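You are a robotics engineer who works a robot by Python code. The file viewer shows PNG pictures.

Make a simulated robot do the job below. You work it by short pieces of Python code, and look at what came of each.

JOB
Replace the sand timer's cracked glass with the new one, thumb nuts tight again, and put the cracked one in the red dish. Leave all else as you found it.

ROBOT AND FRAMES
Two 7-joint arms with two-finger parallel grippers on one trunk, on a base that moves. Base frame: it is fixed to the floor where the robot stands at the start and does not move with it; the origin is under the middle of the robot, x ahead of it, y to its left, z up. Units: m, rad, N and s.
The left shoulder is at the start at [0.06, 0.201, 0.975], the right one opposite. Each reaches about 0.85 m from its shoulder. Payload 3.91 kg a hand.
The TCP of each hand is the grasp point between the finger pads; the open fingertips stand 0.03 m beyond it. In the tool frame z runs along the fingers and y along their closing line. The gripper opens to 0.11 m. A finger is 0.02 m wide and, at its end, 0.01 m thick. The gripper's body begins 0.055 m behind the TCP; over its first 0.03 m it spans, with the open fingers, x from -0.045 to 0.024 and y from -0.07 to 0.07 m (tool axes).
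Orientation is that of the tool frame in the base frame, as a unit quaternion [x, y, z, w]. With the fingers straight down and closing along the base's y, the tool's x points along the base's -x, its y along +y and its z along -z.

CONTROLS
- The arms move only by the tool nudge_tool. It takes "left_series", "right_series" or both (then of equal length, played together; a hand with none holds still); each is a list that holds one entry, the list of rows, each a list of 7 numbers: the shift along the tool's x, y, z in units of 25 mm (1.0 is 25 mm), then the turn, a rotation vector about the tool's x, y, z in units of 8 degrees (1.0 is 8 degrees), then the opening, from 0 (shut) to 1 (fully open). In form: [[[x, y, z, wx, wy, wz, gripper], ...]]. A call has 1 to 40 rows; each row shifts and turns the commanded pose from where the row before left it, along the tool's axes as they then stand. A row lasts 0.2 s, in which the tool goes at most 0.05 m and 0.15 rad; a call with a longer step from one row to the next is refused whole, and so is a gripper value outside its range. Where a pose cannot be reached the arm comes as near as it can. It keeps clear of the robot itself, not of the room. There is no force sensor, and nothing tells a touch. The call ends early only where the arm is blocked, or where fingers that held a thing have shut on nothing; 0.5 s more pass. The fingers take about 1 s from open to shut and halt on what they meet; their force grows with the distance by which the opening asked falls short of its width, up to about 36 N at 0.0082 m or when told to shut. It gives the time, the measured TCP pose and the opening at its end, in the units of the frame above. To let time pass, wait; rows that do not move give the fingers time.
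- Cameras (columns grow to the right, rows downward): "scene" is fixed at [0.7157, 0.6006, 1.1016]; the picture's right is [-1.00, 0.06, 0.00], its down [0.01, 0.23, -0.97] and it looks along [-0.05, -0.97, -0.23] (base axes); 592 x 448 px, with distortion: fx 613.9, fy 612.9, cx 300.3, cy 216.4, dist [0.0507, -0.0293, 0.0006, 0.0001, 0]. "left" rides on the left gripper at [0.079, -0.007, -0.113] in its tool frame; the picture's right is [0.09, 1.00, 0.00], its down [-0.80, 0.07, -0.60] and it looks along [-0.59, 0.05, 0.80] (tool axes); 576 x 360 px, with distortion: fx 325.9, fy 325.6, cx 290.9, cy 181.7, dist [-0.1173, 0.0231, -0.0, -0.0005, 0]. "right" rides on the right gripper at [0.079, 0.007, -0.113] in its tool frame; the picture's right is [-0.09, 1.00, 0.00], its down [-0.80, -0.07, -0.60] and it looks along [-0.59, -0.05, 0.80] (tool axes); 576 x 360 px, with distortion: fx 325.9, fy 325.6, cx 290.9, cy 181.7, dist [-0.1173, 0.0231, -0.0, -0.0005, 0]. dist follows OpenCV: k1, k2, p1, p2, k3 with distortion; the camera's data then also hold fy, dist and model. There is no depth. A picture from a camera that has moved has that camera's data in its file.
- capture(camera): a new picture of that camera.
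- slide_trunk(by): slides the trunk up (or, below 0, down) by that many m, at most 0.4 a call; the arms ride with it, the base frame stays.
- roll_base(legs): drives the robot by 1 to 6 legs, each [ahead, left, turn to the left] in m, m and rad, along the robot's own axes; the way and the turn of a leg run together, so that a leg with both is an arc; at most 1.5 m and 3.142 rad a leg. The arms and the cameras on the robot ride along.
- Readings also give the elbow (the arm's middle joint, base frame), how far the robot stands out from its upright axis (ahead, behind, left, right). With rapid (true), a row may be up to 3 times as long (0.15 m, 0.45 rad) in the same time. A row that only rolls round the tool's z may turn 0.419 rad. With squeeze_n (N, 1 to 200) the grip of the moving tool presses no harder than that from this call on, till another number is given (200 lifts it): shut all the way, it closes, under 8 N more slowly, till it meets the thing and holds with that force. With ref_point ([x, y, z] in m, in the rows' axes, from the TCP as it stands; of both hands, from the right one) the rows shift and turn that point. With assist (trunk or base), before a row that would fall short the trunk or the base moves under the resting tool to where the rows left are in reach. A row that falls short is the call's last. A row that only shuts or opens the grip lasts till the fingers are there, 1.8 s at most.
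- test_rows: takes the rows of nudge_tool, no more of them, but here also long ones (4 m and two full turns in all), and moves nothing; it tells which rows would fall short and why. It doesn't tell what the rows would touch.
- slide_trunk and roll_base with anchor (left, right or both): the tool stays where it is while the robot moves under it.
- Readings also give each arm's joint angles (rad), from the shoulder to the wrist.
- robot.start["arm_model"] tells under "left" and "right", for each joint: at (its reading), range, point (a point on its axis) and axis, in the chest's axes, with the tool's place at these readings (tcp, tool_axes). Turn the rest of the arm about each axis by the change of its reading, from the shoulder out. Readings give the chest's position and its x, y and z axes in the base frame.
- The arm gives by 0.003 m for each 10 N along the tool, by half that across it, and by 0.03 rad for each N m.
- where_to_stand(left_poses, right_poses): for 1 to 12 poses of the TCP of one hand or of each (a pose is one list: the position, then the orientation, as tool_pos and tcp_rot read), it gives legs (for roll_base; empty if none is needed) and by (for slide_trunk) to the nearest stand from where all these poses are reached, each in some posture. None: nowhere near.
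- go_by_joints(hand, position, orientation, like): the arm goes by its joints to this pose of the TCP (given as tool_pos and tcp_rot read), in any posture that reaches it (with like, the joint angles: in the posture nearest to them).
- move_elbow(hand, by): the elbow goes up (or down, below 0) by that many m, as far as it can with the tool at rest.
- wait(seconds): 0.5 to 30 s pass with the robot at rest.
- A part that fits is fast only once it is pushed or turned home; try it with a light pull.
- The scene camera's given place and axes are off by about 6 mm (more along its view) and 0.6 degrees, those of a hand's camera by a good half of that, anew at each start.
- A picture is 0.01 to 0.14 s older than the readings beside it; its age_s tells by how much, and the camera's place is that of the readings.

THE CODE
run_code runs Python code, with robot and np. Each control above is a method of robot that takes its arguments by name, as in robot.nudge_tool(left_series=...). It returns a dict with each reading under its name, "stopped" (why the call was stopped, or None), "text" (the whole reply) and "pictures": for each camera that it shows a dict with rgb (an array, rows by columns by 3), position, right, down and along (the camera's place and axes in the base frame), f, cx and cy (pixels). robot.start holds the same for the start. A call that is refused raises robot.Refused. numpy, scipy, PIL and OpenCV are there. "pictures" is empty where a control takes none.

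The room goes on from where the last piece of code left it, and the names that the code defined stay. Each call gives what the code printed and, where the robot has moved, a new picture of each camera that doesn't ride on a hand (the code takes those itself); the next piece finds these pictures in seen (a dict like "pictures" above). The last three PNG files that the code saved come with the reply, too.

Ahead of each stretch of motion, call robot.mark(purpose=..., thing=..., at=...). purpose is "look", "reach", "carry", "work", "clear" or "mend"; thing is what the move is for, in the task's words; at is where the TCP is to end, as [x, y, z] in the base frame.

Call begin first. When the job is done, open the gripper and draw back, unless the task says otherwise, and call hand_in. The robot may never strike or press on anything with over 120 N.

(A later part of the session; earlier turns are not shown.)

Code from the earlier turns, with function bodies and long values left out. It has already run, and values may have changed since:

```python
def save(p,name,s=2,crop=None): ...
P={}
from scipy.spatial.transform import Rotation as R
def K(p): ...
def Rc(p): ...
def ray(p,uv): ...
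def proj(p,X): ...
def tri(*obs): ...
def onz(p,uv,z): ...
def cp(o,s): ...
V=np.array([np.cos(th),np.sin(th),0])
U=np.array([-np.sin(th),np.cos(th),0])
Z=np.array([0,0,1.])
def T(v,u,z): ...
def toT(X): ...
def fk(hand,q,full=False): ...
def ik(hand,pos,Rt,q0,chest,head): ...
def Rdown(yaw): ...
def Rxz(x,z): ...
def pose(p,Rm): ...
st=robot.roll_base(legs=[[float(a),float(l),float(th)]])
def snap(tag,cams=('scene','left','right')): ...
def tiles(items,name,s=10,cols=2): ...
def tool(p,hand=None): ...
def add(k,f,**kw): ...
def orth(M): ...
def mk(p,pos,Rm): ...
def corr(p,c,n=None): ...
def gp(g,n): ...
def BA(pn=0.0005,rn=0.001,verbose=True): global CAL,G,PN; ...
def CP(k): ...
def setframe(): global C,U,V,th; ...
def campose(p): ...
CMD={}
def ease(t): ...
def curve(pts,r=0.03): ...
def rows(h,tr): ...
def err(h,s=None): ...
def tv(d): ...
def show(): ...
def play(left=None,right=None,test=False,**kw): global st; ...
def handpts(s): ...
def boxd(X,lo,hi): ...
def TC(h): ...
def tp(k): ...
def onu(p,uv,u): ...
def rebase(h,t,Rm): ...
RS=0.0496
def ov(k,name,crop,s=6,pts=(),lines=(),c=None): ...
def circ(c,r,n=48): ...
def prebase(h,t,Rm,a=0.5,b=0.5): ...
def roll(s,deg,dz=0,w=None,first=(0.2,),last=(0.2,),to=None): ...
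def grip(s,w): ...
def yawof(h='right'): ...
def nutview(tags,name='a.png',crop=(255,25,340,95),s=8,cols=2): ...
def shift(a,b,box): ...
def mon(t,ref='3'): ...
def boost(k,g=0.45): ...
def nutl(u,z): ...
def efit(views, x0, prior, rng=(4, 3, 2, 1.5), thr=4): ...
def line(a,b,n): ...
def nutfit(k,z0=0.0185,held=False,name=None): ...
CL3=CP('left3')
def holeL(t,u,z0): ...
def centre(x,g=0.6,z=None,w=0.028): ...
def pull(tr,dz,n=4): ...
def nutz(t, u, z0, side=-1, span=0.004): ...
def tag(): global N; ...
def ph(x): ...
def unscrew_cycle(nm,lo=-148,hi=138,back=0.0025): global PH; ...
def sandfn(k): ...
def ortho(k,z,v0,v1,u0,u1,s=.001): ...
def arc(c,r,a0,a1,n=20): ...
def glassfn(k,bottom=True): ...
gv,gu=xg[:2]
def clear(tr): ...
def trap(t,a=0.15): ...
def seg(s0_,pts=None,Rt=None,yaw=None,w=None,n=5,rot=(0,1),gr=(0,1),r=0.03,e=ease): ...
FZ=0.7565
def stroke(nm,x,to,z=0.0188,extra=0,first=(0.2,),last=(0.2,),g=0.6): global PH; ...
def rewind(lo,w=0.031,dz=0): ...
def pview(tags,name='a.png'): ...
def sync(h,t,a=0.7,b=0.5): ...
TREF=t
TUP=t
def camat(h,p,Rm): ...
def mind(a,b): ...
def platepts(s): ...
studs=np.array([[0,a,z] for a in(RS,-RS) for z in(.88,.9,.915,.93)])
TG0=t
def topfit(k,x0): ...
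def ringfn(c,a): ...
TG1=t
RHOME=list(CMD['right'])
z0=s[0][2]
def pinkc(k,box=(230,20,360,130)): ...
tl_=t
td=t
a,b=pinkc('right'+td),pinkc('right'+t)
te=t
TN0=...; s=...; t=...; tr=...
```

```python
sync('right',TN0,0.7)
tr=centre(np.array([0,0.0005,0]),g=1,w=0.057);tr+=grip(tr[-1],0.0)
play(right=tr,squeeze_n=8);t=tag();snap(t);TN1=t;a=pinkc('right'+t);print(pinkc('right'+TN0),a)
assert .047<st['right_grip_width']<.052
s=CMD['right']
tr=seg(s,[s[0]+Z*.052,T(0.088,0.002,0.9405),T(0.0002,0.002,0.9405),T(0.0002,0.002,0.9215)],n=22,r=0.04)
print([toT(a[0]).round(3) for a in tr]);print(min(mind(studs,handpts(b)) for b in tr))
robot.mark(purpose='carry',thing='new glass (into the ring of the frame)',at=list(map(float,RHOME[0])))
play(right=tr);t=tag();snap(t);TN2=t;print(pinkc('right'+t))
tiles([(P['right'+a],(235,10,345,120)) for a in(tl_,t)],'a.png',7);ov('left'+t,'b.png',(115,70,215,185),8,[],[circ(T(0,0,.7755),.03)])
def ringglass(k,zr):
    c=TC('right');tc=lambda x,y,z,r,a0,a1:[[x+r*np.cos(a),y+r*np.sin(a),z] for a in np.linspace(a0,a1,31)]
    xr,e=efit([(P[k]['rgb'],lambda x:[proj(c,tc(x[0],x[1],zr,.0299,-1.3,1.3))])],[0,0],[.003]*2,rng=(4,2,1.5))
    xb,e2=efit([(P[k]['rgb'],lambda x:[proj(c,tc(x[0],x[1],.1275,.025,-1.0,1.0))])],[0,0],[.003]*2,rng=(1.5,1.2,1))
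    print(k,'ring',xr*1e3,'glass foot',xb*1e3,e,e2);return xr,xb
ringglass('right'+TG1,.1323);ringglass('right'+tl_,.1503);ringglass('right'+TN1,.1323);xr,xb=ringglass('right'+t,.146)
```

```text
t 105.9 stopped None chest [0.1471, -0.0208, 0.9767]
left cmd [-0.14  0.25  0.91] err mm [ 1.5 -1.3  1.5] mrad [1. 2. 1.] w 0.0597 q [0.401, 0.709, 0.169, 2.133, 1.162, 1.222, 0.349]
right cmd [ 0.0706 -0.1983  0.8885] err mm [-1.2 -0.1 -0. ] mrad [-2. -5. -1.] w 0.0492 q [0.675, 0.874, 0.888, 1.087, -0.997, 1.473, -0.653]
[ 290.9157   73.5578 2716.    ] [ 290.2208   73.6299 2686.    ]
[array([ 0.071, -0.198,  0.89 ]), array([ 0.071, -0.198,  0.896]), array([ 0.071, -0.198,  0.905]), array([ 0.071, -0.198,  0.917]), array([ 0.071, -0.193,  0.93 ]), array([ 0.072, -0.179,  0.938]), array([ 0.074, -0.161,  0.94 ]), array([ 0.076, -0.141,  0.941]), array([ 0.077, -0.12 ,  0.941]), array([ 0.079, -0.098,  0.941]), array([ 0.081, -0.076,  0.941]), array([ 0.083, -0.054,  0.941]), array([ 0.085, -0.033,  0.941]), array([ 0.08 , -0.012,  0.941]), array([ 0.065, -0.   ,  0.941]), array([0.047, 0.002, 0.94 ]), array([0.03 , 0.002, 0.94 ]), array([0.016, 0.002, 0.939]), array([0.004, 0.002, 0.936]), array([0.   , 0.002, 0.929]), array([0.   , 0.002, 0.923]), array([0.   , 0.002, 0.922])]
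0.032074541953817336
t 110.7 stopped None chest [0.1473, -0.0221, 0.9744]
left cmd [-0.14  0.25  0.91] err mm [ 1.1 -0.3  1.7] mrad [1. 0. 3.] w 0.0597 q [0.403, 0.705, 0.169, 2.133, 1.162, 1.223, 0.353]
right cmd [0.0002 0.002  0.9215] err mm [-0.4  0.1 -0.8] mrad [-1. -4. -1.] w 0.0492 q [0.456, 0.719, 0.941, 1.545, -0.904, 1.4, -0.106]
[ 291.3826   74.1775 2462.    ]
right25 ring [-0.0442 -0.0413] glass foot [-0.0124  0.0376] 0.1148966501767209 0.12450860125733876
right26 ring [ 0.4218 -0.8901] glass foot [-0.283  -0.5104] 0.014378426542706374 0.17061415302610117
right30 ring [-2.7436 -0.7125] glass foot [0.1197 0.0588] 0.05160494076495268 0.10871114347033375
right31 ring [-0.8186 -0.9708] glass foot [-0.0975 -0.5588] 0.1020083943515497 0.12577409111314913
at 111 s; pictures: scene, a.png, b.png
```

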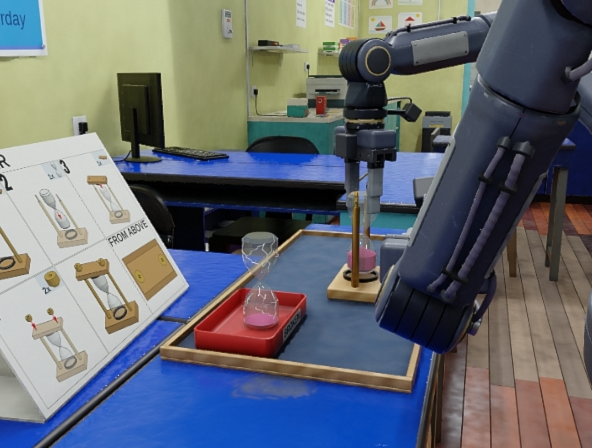

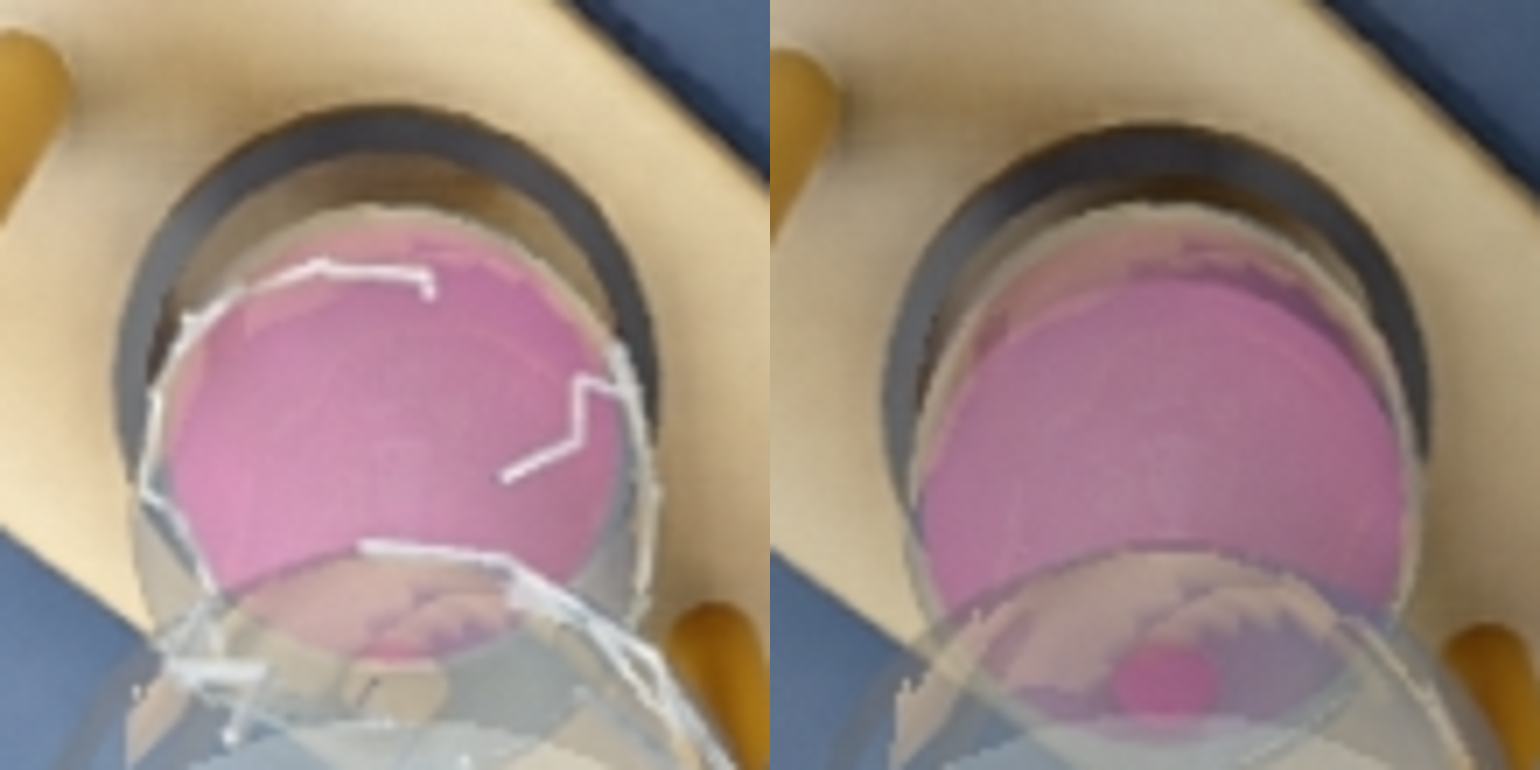

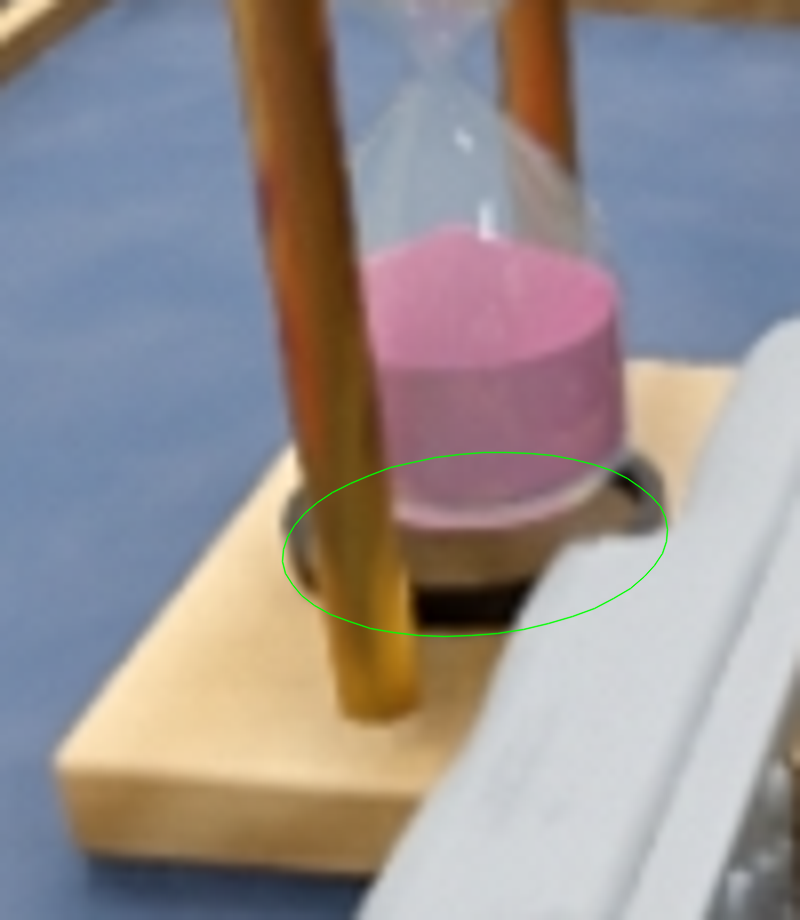

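```python
s=CMD['right'];d=s[1]@np.r_[(xr-xb)*0.8,0]
print(toT(tp('right'+TN2)[0]))
tr=seg(s,[s[0]+d-Z*.004,s[0]+d-Z*.0138],n=6)
play(right=tr);t=tag();snap(t);TN3=t;ringglass('right'+t,.1323);print(toT(tp('right'+t)[0]))
tiles([(P['right'+a],(150,10,400,225)) for a in(TG1,t)],'a.png',3);tiles([(P['left'+a],(115,10,215,185)) for a in(TG1,t)],'b.png',6)
print(shift('right'+TG1,'right'+t,(152,85,205,150)),shift('right'+TG1,'right'+t,(360,60,402,115)))
```

```text
[-0.0007  0.003   0.9209]
t 112.1 stopped None chest [0.1472, -0.022, 0.9745]
left cmd [-0.14  0.25  0.91] err mm [ 0.9 -0.3  1.8] mrad [1. 0. 3.] w 0.0597 q [0.403, 0.705, 0.169, 2.133, 1.162, 1.223, 0.353]
right cmd [0.0008 0.0022 0.9077] err mm [-2.3 -1.   1.8] mrad [ 0. -6. -1.] w 0.0492 q [0.461, 0.733, 0.925, 1.564, -0.916, 1.368, -0.098]
right32 ring [-0.9516 -0.7933] glass foot [0.1156 0.1078] 0.12290606385144019 0.1114153305830782
[-0.0002  0.0015  0.9082]
(array([-1.32,  2.94]), 0.984) (array([-1.17,  0.83]), 0.999)
at 112 s; pictures: scene, a.png, b.png
```

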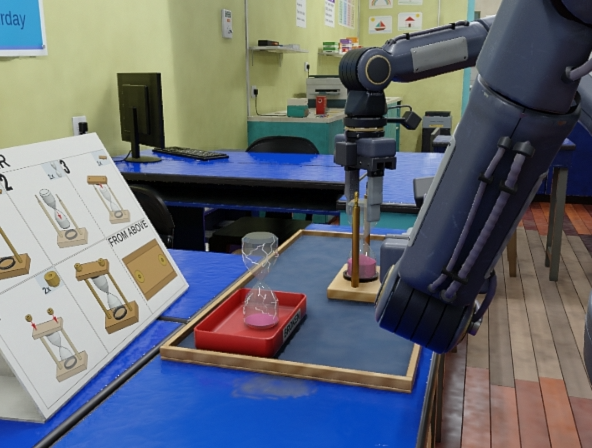

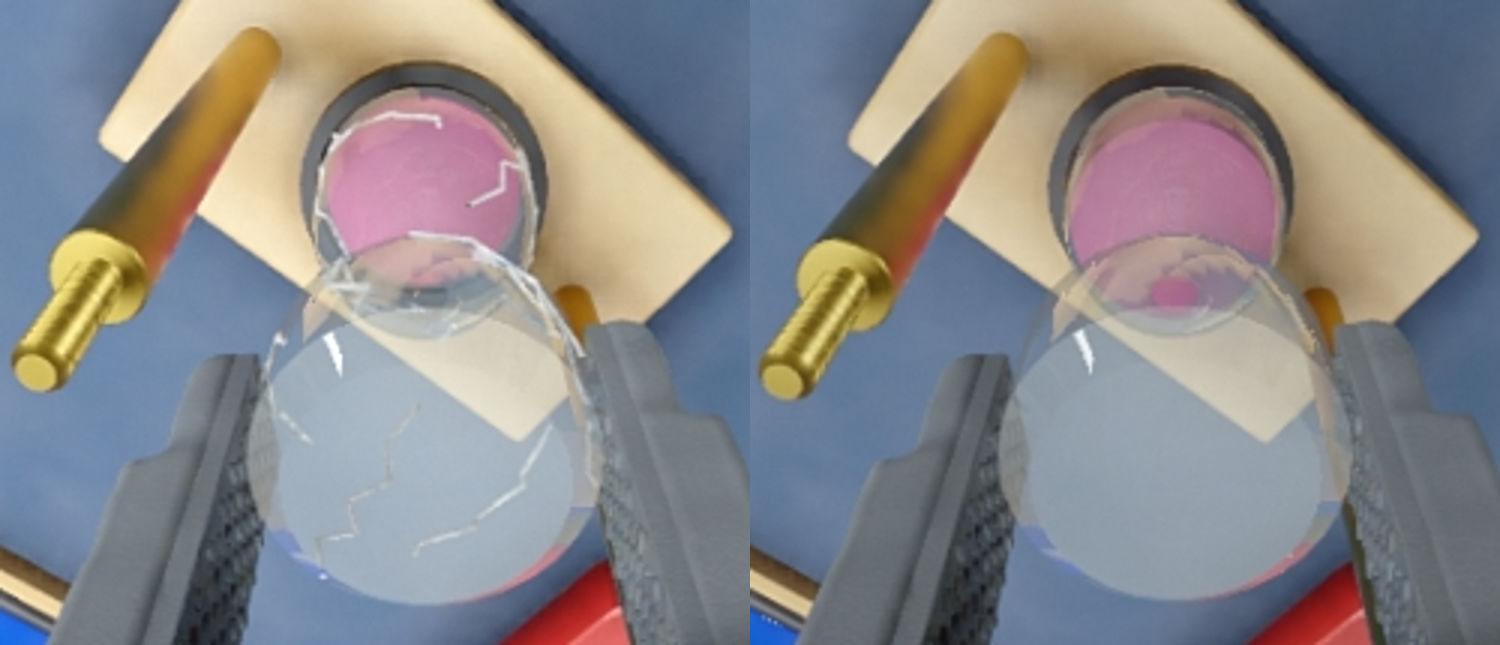

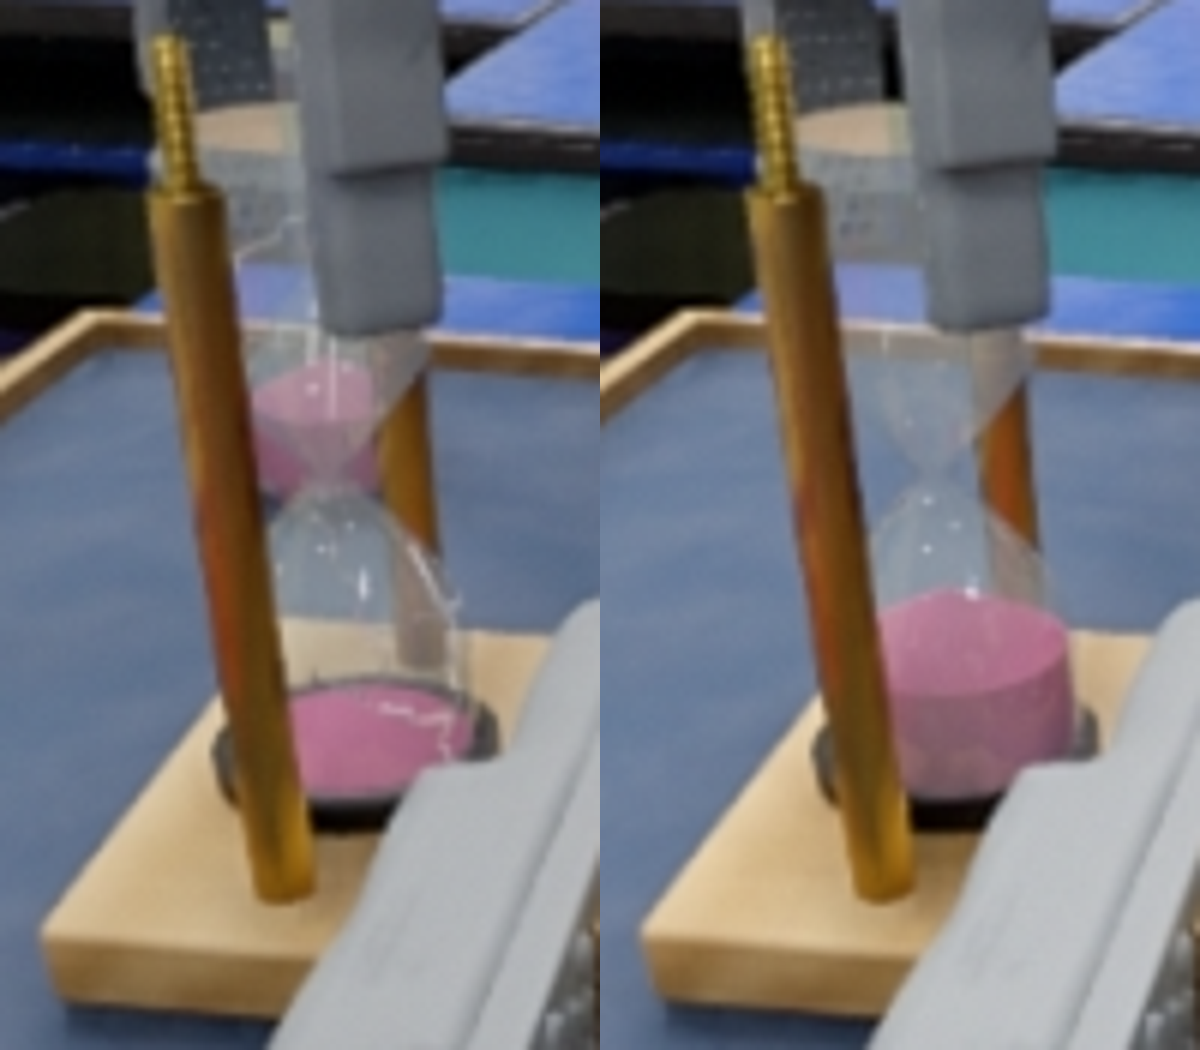

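```python
s=CMD['right'];d=s[1]@np.array([-.00105,-.0009,0])
tr=[[s[0]+d,s[1],s[2]],[s[0]+d-Z*.0005,s[1],s[2]]];tr+=grip(tr[-1],0.066)
play(right=tr);t=tag();snap(t);TN4=t;ringglass('right'+t,.1323);print(toT(tp('right'+t)[0]))
tt,Rm=tp('right'+t);topfit('right'+t,toT(tt+Rm@[0,0,.0075]));tt,Rm=tp('right'+TG1);topfit('right'+TG1,toT(tt+Rm@[0,0,.0075]))
tiles([(P['right'+a],(150,10,400,225)) for a in(TG1,t)],'a.png',3);tiles([(P['left'+a],(115,10,215,185)) for a in(TG0,t)],'b.png',6)
```

```text
t 113.0 stopped None chest [0.1473, -0.0221, 0.9743]
left cmd [-0.14  0.25  0.91] err mm [ 1.2 -0.3  1.6] mrad [0. 4. 3.] w 0.0597 q [0.401, 0.705, 0.169, 2.133, 1.162, 1.223, 0.353]
right cmd [0.0022 0.0023 0.9072] err mm [-1.6  0.4  0.4] mrad [-1.  0.  2.] w 0.0662 q [0.454, 0.74, 0.922, 1.553, -0.918, 1.375, -0.099]
right33 ring [-0.0327 -0.2887] glass foot [1.0442 0.5803] 0.11426239208256357 0.10546152115662083
[0.0004 0.0027 0.9069]
glass shoulder [-0.0007  0.0026  0.8989] in tool [0.81 0.69 7.96] 0.13
glass shoulder [0.0008 0.0033 0.9001] in tool [-0.53  0.15  7.87] 0.19
at 113 s; pictures: scene, a.png, b.png
```

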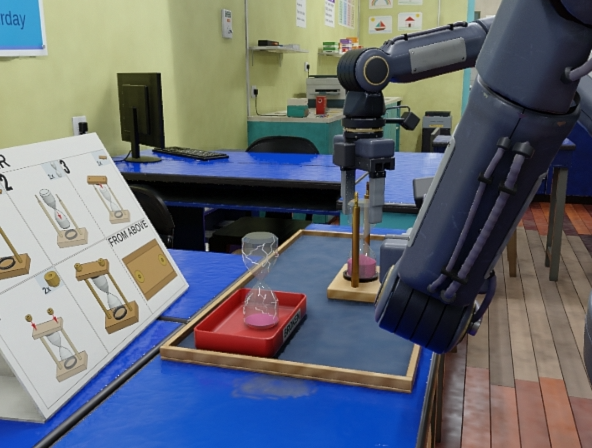

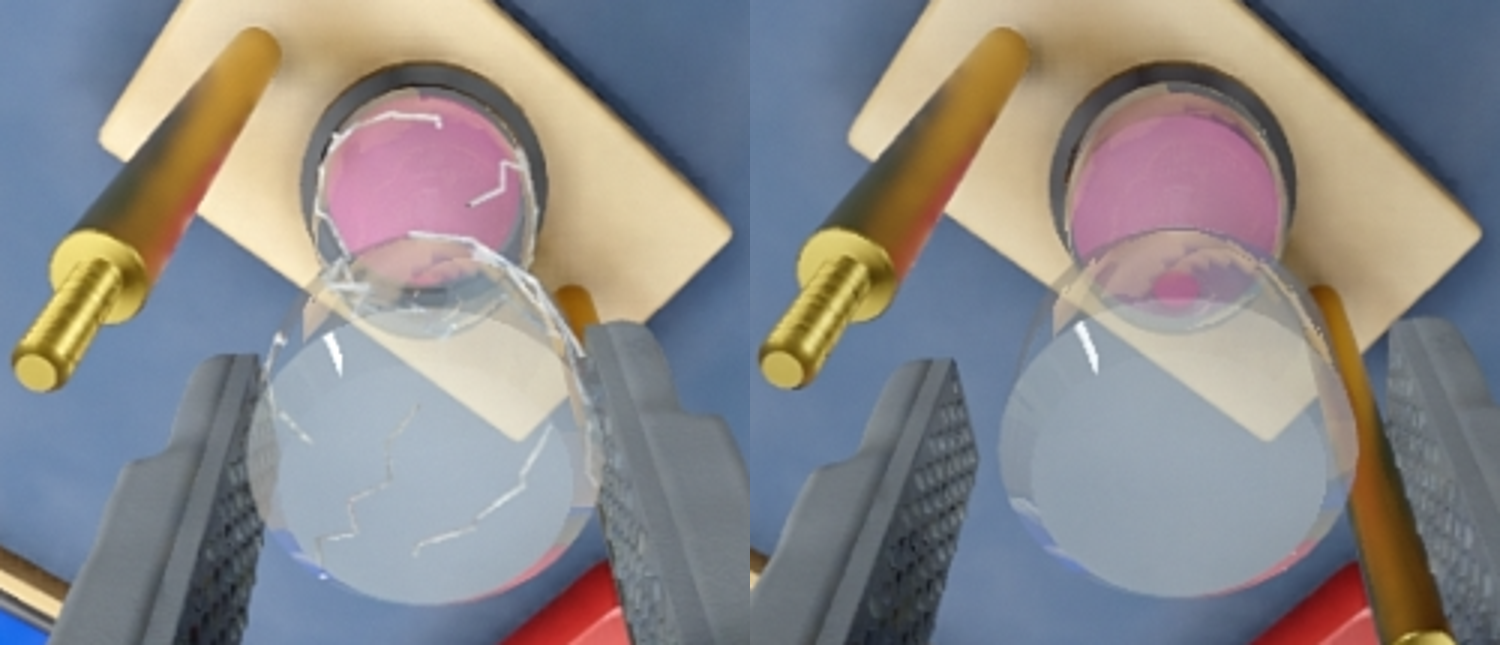

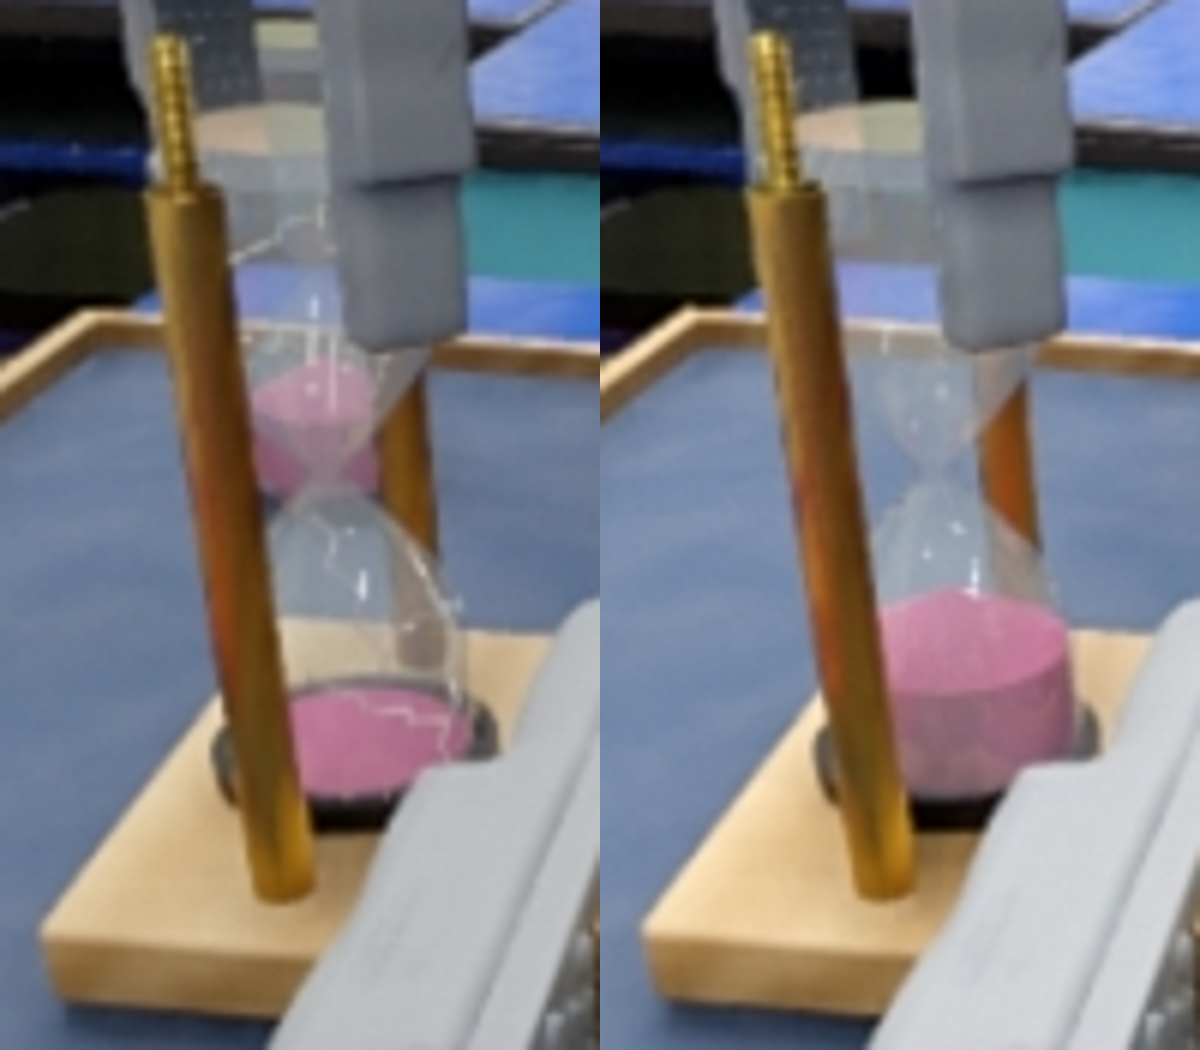

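```python
sync('right',TN4,0.7)
for w_ in[(0,-.06,1.005),(-.01,-.07,1.01),(0,-.04,1.005),(-.015,-.05,1.01)]:
    print(w_,(proj(camat('right',T(*w_),CMD['right'][1]),[T(0,-RS,.93),T(0,RS,.93),T(0,-RS,.945),T(0,RS,.945)])*2).round().tolist())
c=TC('right');tc=lambda x,y,z,r,a0,a1:[[x+r*np.cos(a),y+r*np.sin(a),z] for a in np.linspace(a0,a1,31)]
print(efit([(P['right'+tl_]['rgb'],lambda x:[proj(c,tc(.0004,-.0009,x[1],x[0],-.9,.9))])],[.026,.1463],[.002,.001],rng=(2,1.5)))
```

```text
(0, -0.06, 1.005) [[608.0, 226.0], [816.0, 388.0], [610.0, 248.0], [829.0, 416.0]]
(-0.01, -0.07, 1.01) [[611.0, 260.0], [808.0, 409.0], [613.0, 283.0], [819.0, 436.0]]
(0, -0.04, 1.005) [[556.0, 186.0], [781.0, 360.0], [554.0, 206.0], [792.0, 387.0]]
(-0.015, -0.05, 1.01) [[552.0, 235.0], [764.0, 391.0], [550.0, 257.0], [774.0, 418.0]]
(array([0.0257, 0.1462]), 0.14219057994387096)
at 113 s; pictures: none, as the robot has not moved
```

```python
s=CMD['right'];tr=seg(s,[s[0]+Z*.092,T(0,-0.06,1.007)],w=0.034,n=9,r=0.035,gr=(0.55,1))
robot.mark(purpose='clear',thing='new glass',at=list(map(float,tr[-1][0])))
play(right=tr,squeeze_n=200);t=tag();snap(t);TW=t
sync('left',t,0.8)
ps=[toT(f(P['left'+a])[0]) for a in('19','20','21','22') for f in(tool,campose)];print(np.mean(ps,0),[toT(f(P['left'+TUP])[0]) for f in(tool,campose)])
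Rs=orth(sum(f(P['left'+a])[1] for a in('17','18','19','20','21','22') for f in(tool,campose)));print(tv(R.from_matrix(Rs@Rxz(Z,-U).T).as_rotvec()))
LH=T(*np.mean(ps,0))
ov('right'+t,'a.png',(230,40,450,225),6,[T(0,a,.93) for a in(RS,-RS)])
```

```text
t 115.4 stopped None chest [0.1471, -0.0221, 0.9742]
left cmd [-0.14  0.25  0.91] err mm [ 1.  -0.4  1.7] mrad [1. 2. 1.] w 0.0597 q [0.401, 0.703, 0.169, 2.133, 1.162, 1.223, 0.353]
right cmd [-0.    -0.06   1.007] err mm [0.1 0.1 0.4] mrad [4. 0. 1.] w 0.0337 q [0.543, 0.595, 1.009, 1.367, -0.812, 1.599, -0.321]
[-0.0005  0.0522  0.9127] [array([0.001 , 0.0523, 0.948 ]), array([0.002 , 0.051 , 0.9466])]
[-0.0011  0.0033  0.0027]
at 115 s; pictures: scene, a.png
```

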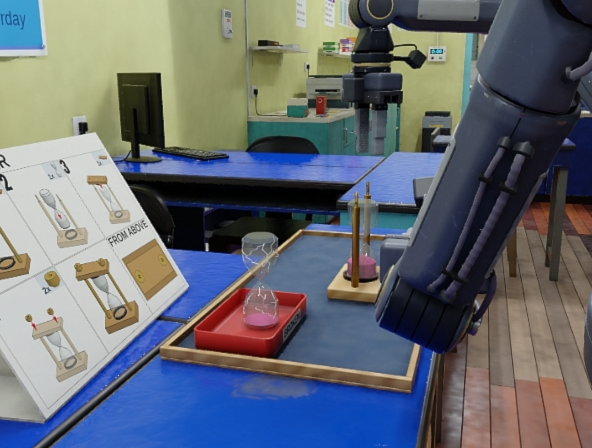

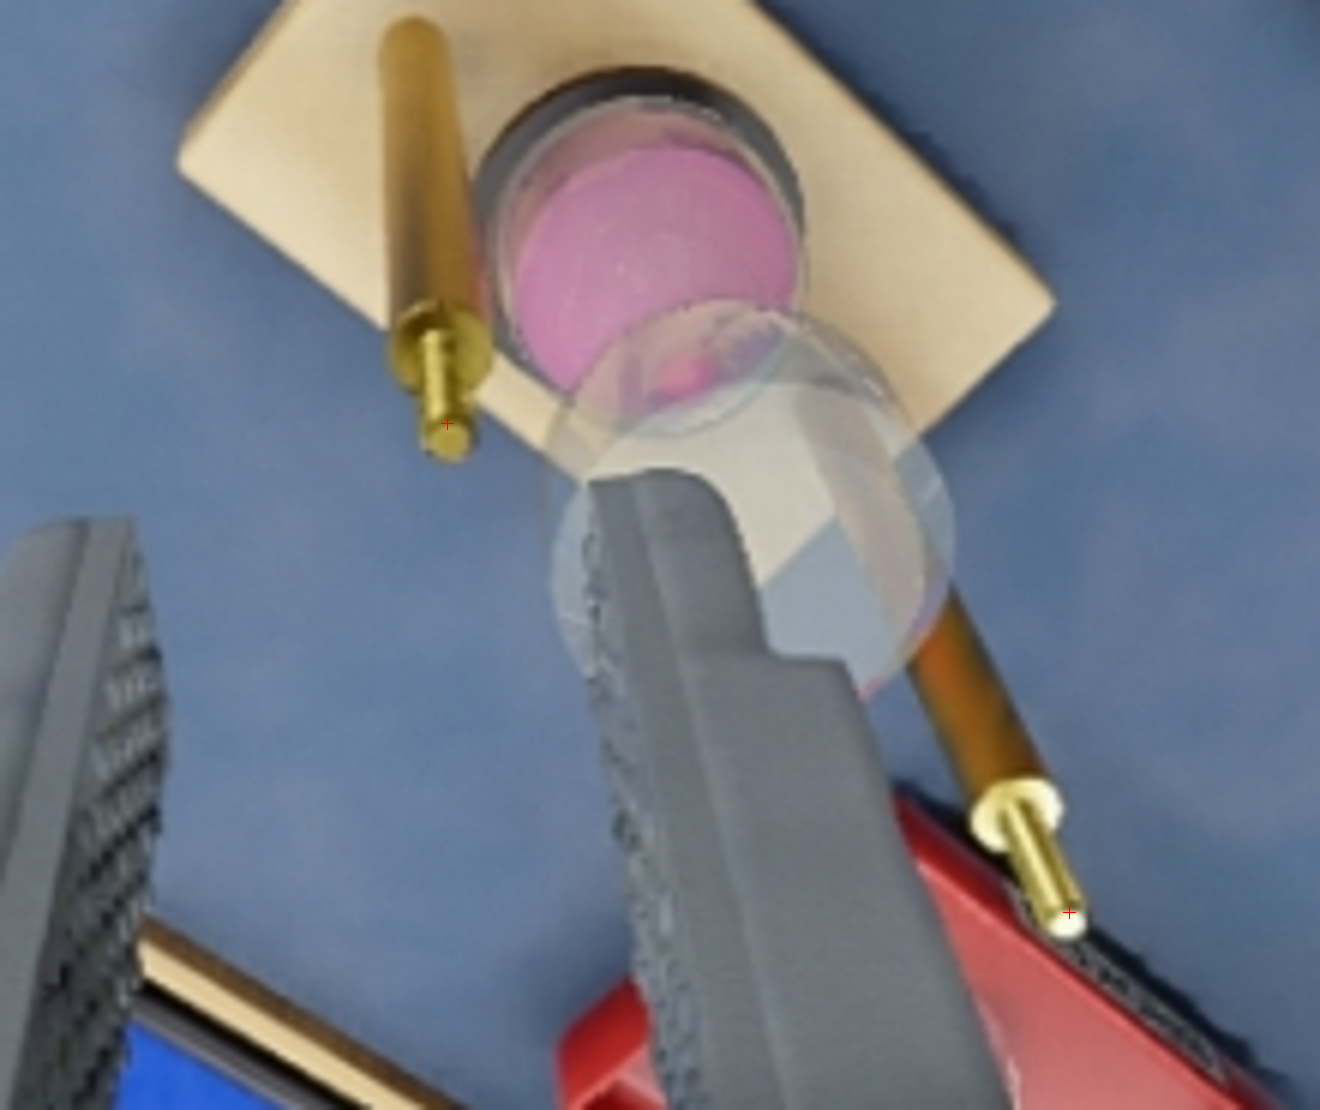

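```python
CW=CP('right'+TW);fw=cp((230,40),6)
SM,SP=onz(CW,fw(451,440),.930),onz(CW,fw(1066,923),.930);print(toT(SM),toT(SP))
s=CMD['left'];tl=seg(s,[T(-0.09,0.2,0.95),T(-0.02,0.10,0.955),LH+Z*.041,LH+Z*.027],Rt=Rs,n=14,r=0.06)
print([toT(a[0]).round(3) for a in tl])
robot.mark(purpose='carry',thing='top plate (back onto the rods)',at=list(map(float,LH)))
play(left=tl);t=tag();snap(t);TP1=t
print(shift('right'+TW,'right'+t,(262,15,400,70)))
ov('right'+t,'a.png',(230,40,450,225),6,[SM+Z*.016,SP+Z*.016],c=CW);ov('left'+t,'b.png',(200,120,380,230),7,[T(0,RS,z) for z in(.919,.903,.89,.88)],c=CL3)
```

```text
[ 0.0012 -0.0481  0.93  ] [0.0013 0.0507 0.93  ]
[array([-0.137,  0.247,  0.913]), array([-0.13 ,  0.24 ,  0.918]), array([-0.12 ,  0.23 ,  0.926]), array([-0.107,  0.217,  0.936]), array([-0.092,  0.2  ,  0.944]), array([-0.076,  0.179,  0.949]), array([-0.06 ,  0.157,  0.952]), array([-0.044,  0.134,  0.953]), array([-0.03 ,  0.112,  0.954]), array([-0.017,  0.091,  0.954]), array([-0.008,  0.072,  0.954]), array([-0.002,  0.057,  0.952]), array([-0.   ,  0.052,  0.944]), array([-0.   ,  0.052,  0.94 ])]
t 119.4 stopped None chest [0.148, -0.0212, 0.9754]
left cmd [-0.0005  0.0522  0.9397] err mm [-0.8  1.   0.6] mrad [ 0.  1. -4.] w 0.0597 q [-0.037, 1.025, 0.316, 1.569, 1.386, 0.944, 0.642]
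right cmd [-0.    -0.06   1.007] err mm [ 0.2 -0.4  0.6] mrad [4. 0. 1.] w 0.0337 q [0.543, 0.595, 1.011, 1.37, -0.812, 1.597, -0.321]
(array([ 0.29, -0.33]), 0.958)
at 119 s; pictures: scene, a.png, b.png
```

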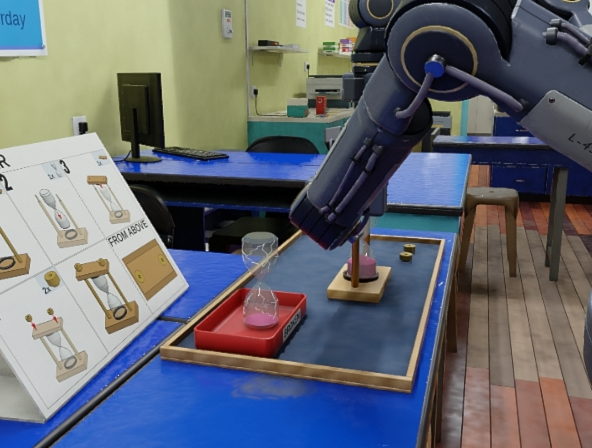

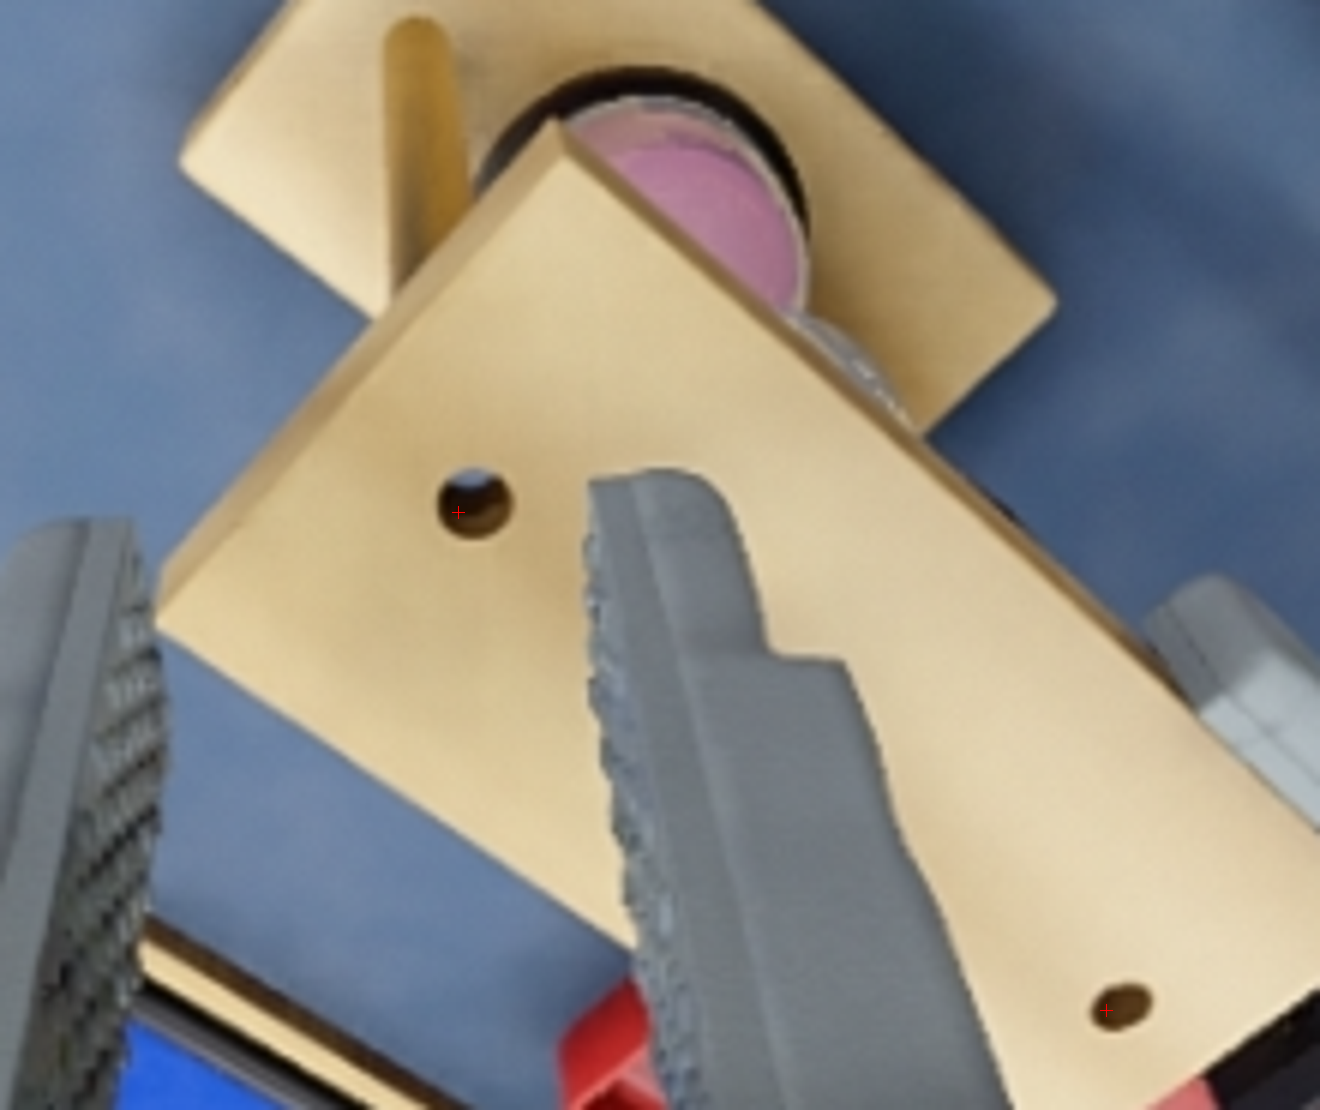

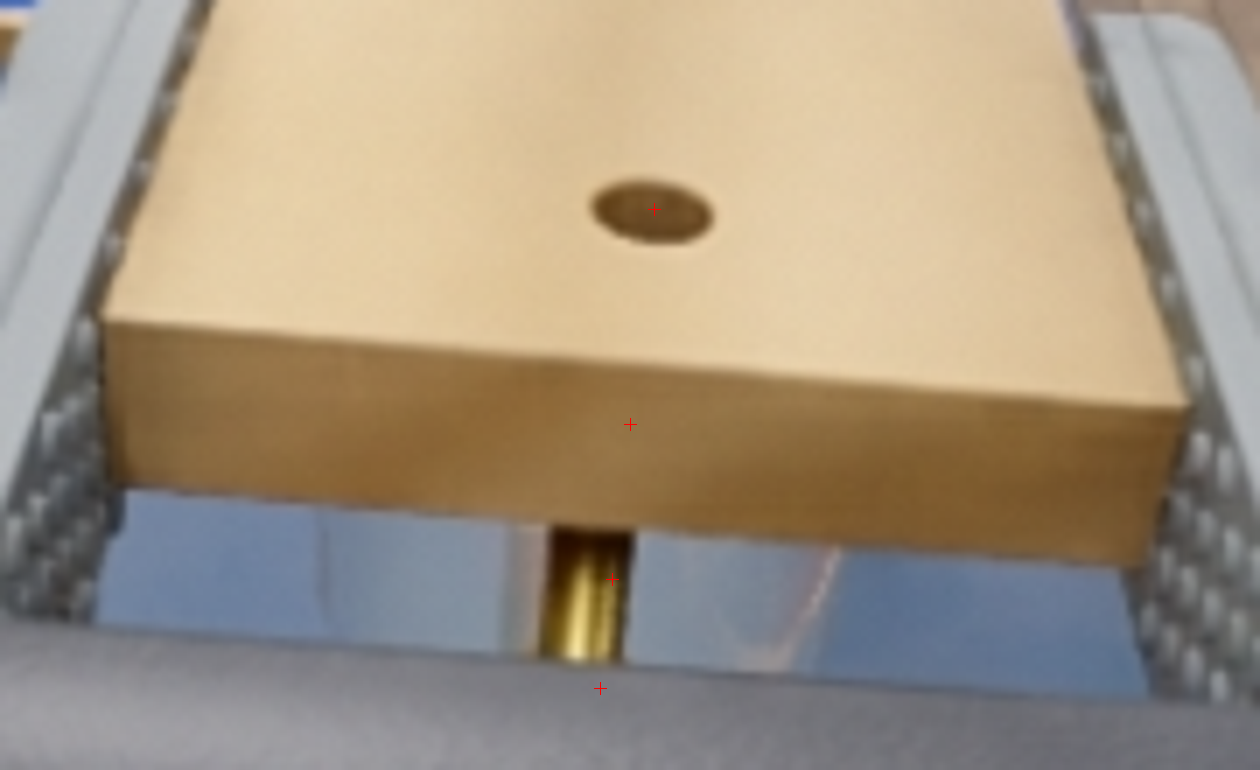

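```python
for z in(.945,.946,.947):
    HM,HP=onz(CW,fw(476-2,503+1.5),z),onz(CW,fw(1121-2,1007+1.5),z);print(z,tv(SM-HM)*1e3,tv(SP-HP)*1e3,np.linalg.norm(HM-HP),np.linalg.norm(SM-SP))
print(toT(onu(CL3,cp((200,120),7)(587,595),RS)))
```

```text
0.945 [  1.1927  -1.0379 -15.    ] [  0.7879  -2.0541 -15.    ] 0.0998415184145874 0.09882383341200997
0.946 [  1.5369  -0.6718 -16.    ] [  1.1355  -1.0899 -16.    ] 0.09924337791986343 0.09882383341200997
0.947 [  1.881   -0.3057 -17.    ] [  1.483   -0.1257 -17.    ] 0.09864523742513953 0.09882383341200997
[0.0016 0.0496 0.8884]
at 119 s; pictures: none, as the robot has not moved
```

```python
s=CMD['left'];d=.0015*V-.00035*U;Rn=R.from_rotvec(Z*.003).as_matrix()@s[1]
tl=[[s[0]+d*a-Z*b,Rn,s[2]] for a,b in((1,.001),(1,.0025),(1,.0045),(1,.0065),(1,.0085))]
play(left=tl);t=tag();snap(t);TP2=t
print(shift('right'+TP1,'right'+t,(262,15,400,55)))
ov('right'+t,'a.png',(230,40,450,225),6,[SM+Z*.0083,SP+Z*.0083],c=CW);ov('left'+t,'b.png',(200,50,380,230),6,[T(0,RS,z) for z in(.919,.903,.89,.88)]+[T(0,-RS,.919)],c=CL3)
```

```text
t 120.7 stopped None chest [0.148, -0.0212, 0.9753]
left cmd [0.001  0.0519 0.9312] err mm [-1.1  1.4  0.1] mrad [1. 2. 4.] w 0.0597 q [-0.031, 1.044, 0.316, 1.564, 1.393, 0.939, 0.621]
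right cmd [-0.    -0.06   1.007] err mm [ 0.2 -0.4  0.5] mrad [4. 0. 1.] w 0.0337 q [0.543, 0.595, 1.009, 1.368, -0.812, 1.597, -0.321]
(array([0.11, 0.2 ]), 0.999)
at 121 s; pictures: scene, a.png, b.png
```

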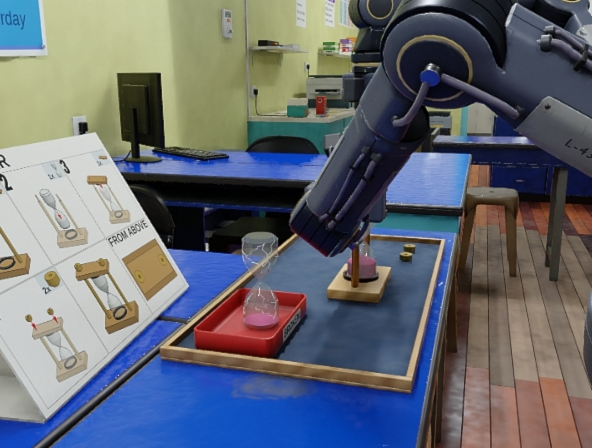

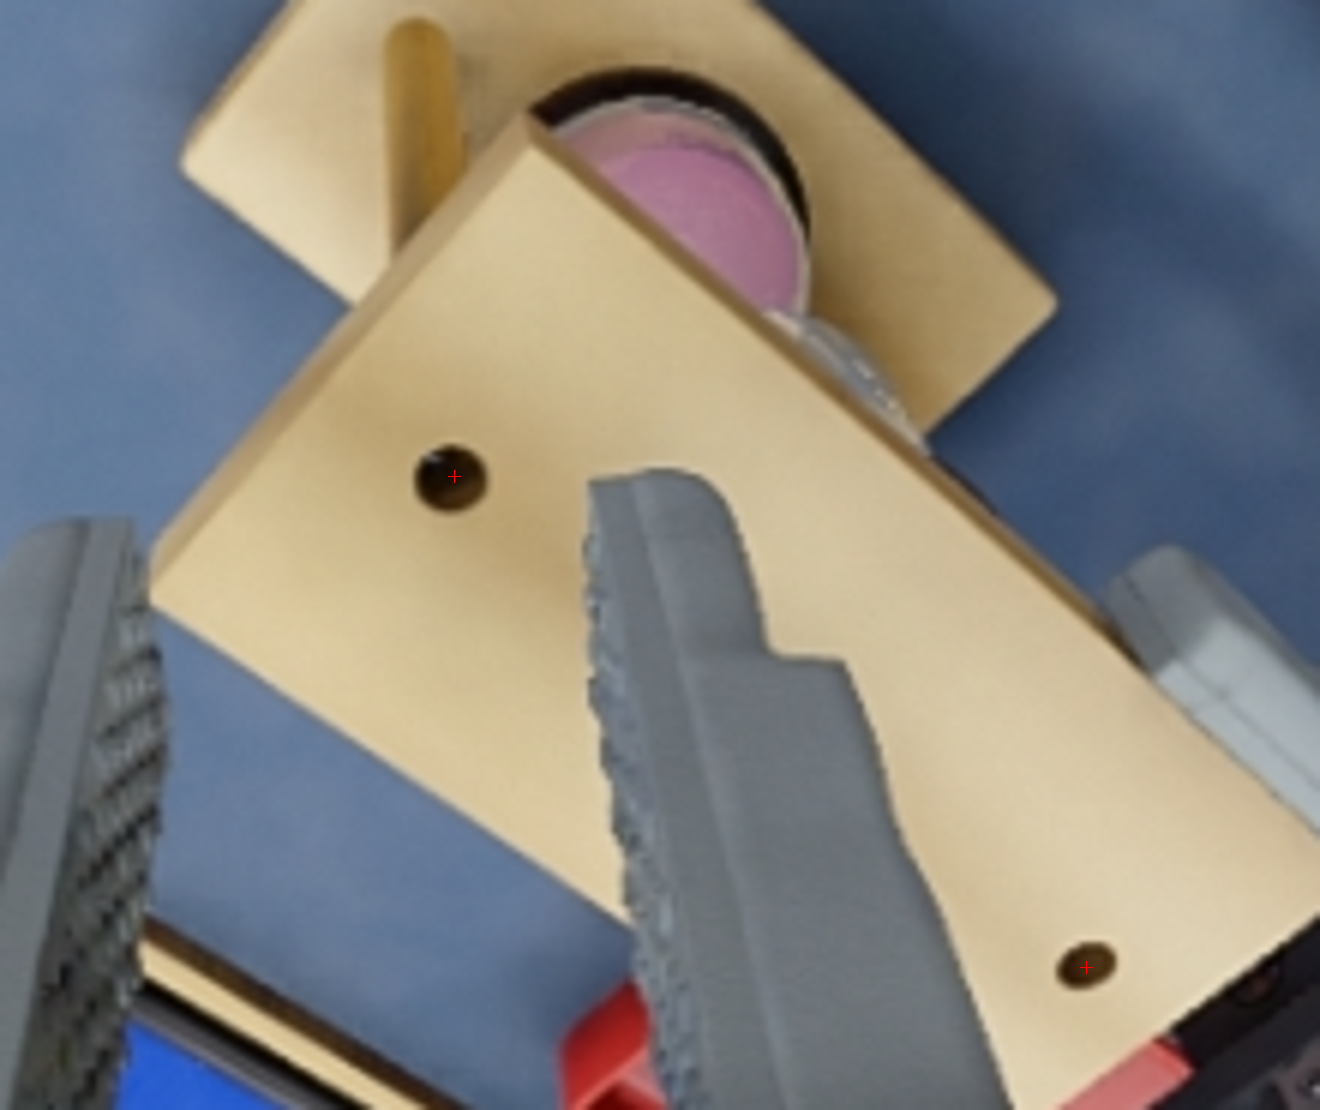

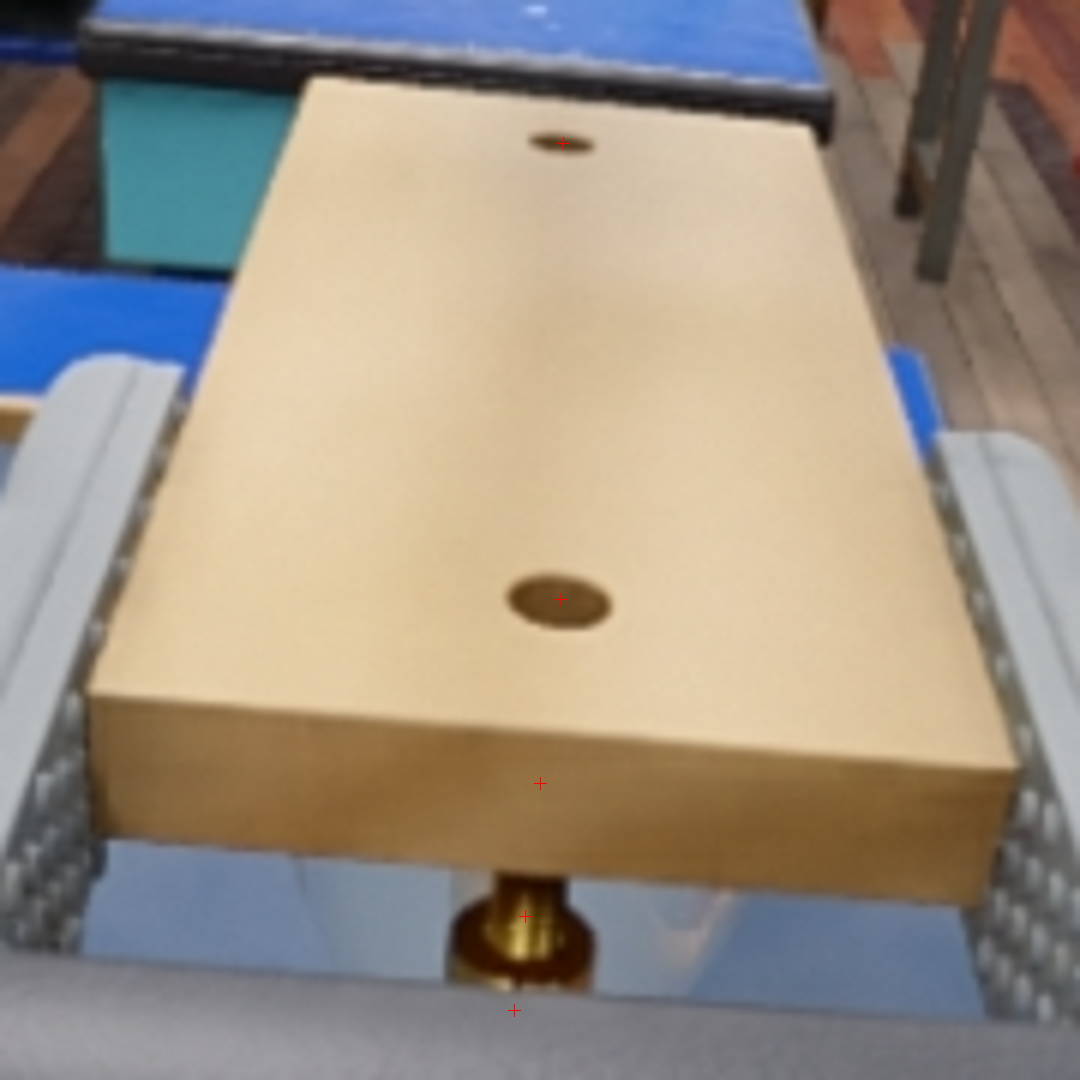

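```python
s=CMD['left'];tl=seg(s,[s[0]-Z*.0196-V*.0003],n=8)
play(left=tl);t=tag();snap(t);TP3=t
print(shift('right'+TP1,'right'+t,(262,15,400,55)),shift('left'+TREF,'left'+t,(283,120,305,140)),shift('left'+TREF,'left'+t,(286,54,300,68)))
tiles([(P['left'+a],(260,45,330,165)) for a in(TREF,t)],'a.png',9);save(P['right'+t],'right.png',2)
```

```text
t 122.4 stopped None chest [0.148, -0.0211, 0.9754]
left cmd [0.0007 0.0519 0.9116] err mm [0.5 2.5 2.1] mrad [-1.  1. -2.] w 0.0597 q [-0.019, 1.087, 0.311, 1.55, 1.386, 0.949, 0.592]
right cmd [-0.    -0.06   1.007] err mm [ 0.2 -0.4  0.6] mrad [4. 0. 1.] w 0.0337 q [0.543, 0.595, 1.011, 1.37, -0.812, 1.597, -0.321]
(array([0.02, 0.26]), 0.997) (array([2.5 , 2.67]), 0.99) (array([2.27, 1.41]), 0.887)
at 122 s; pictures: scene, a.png, right.png
```

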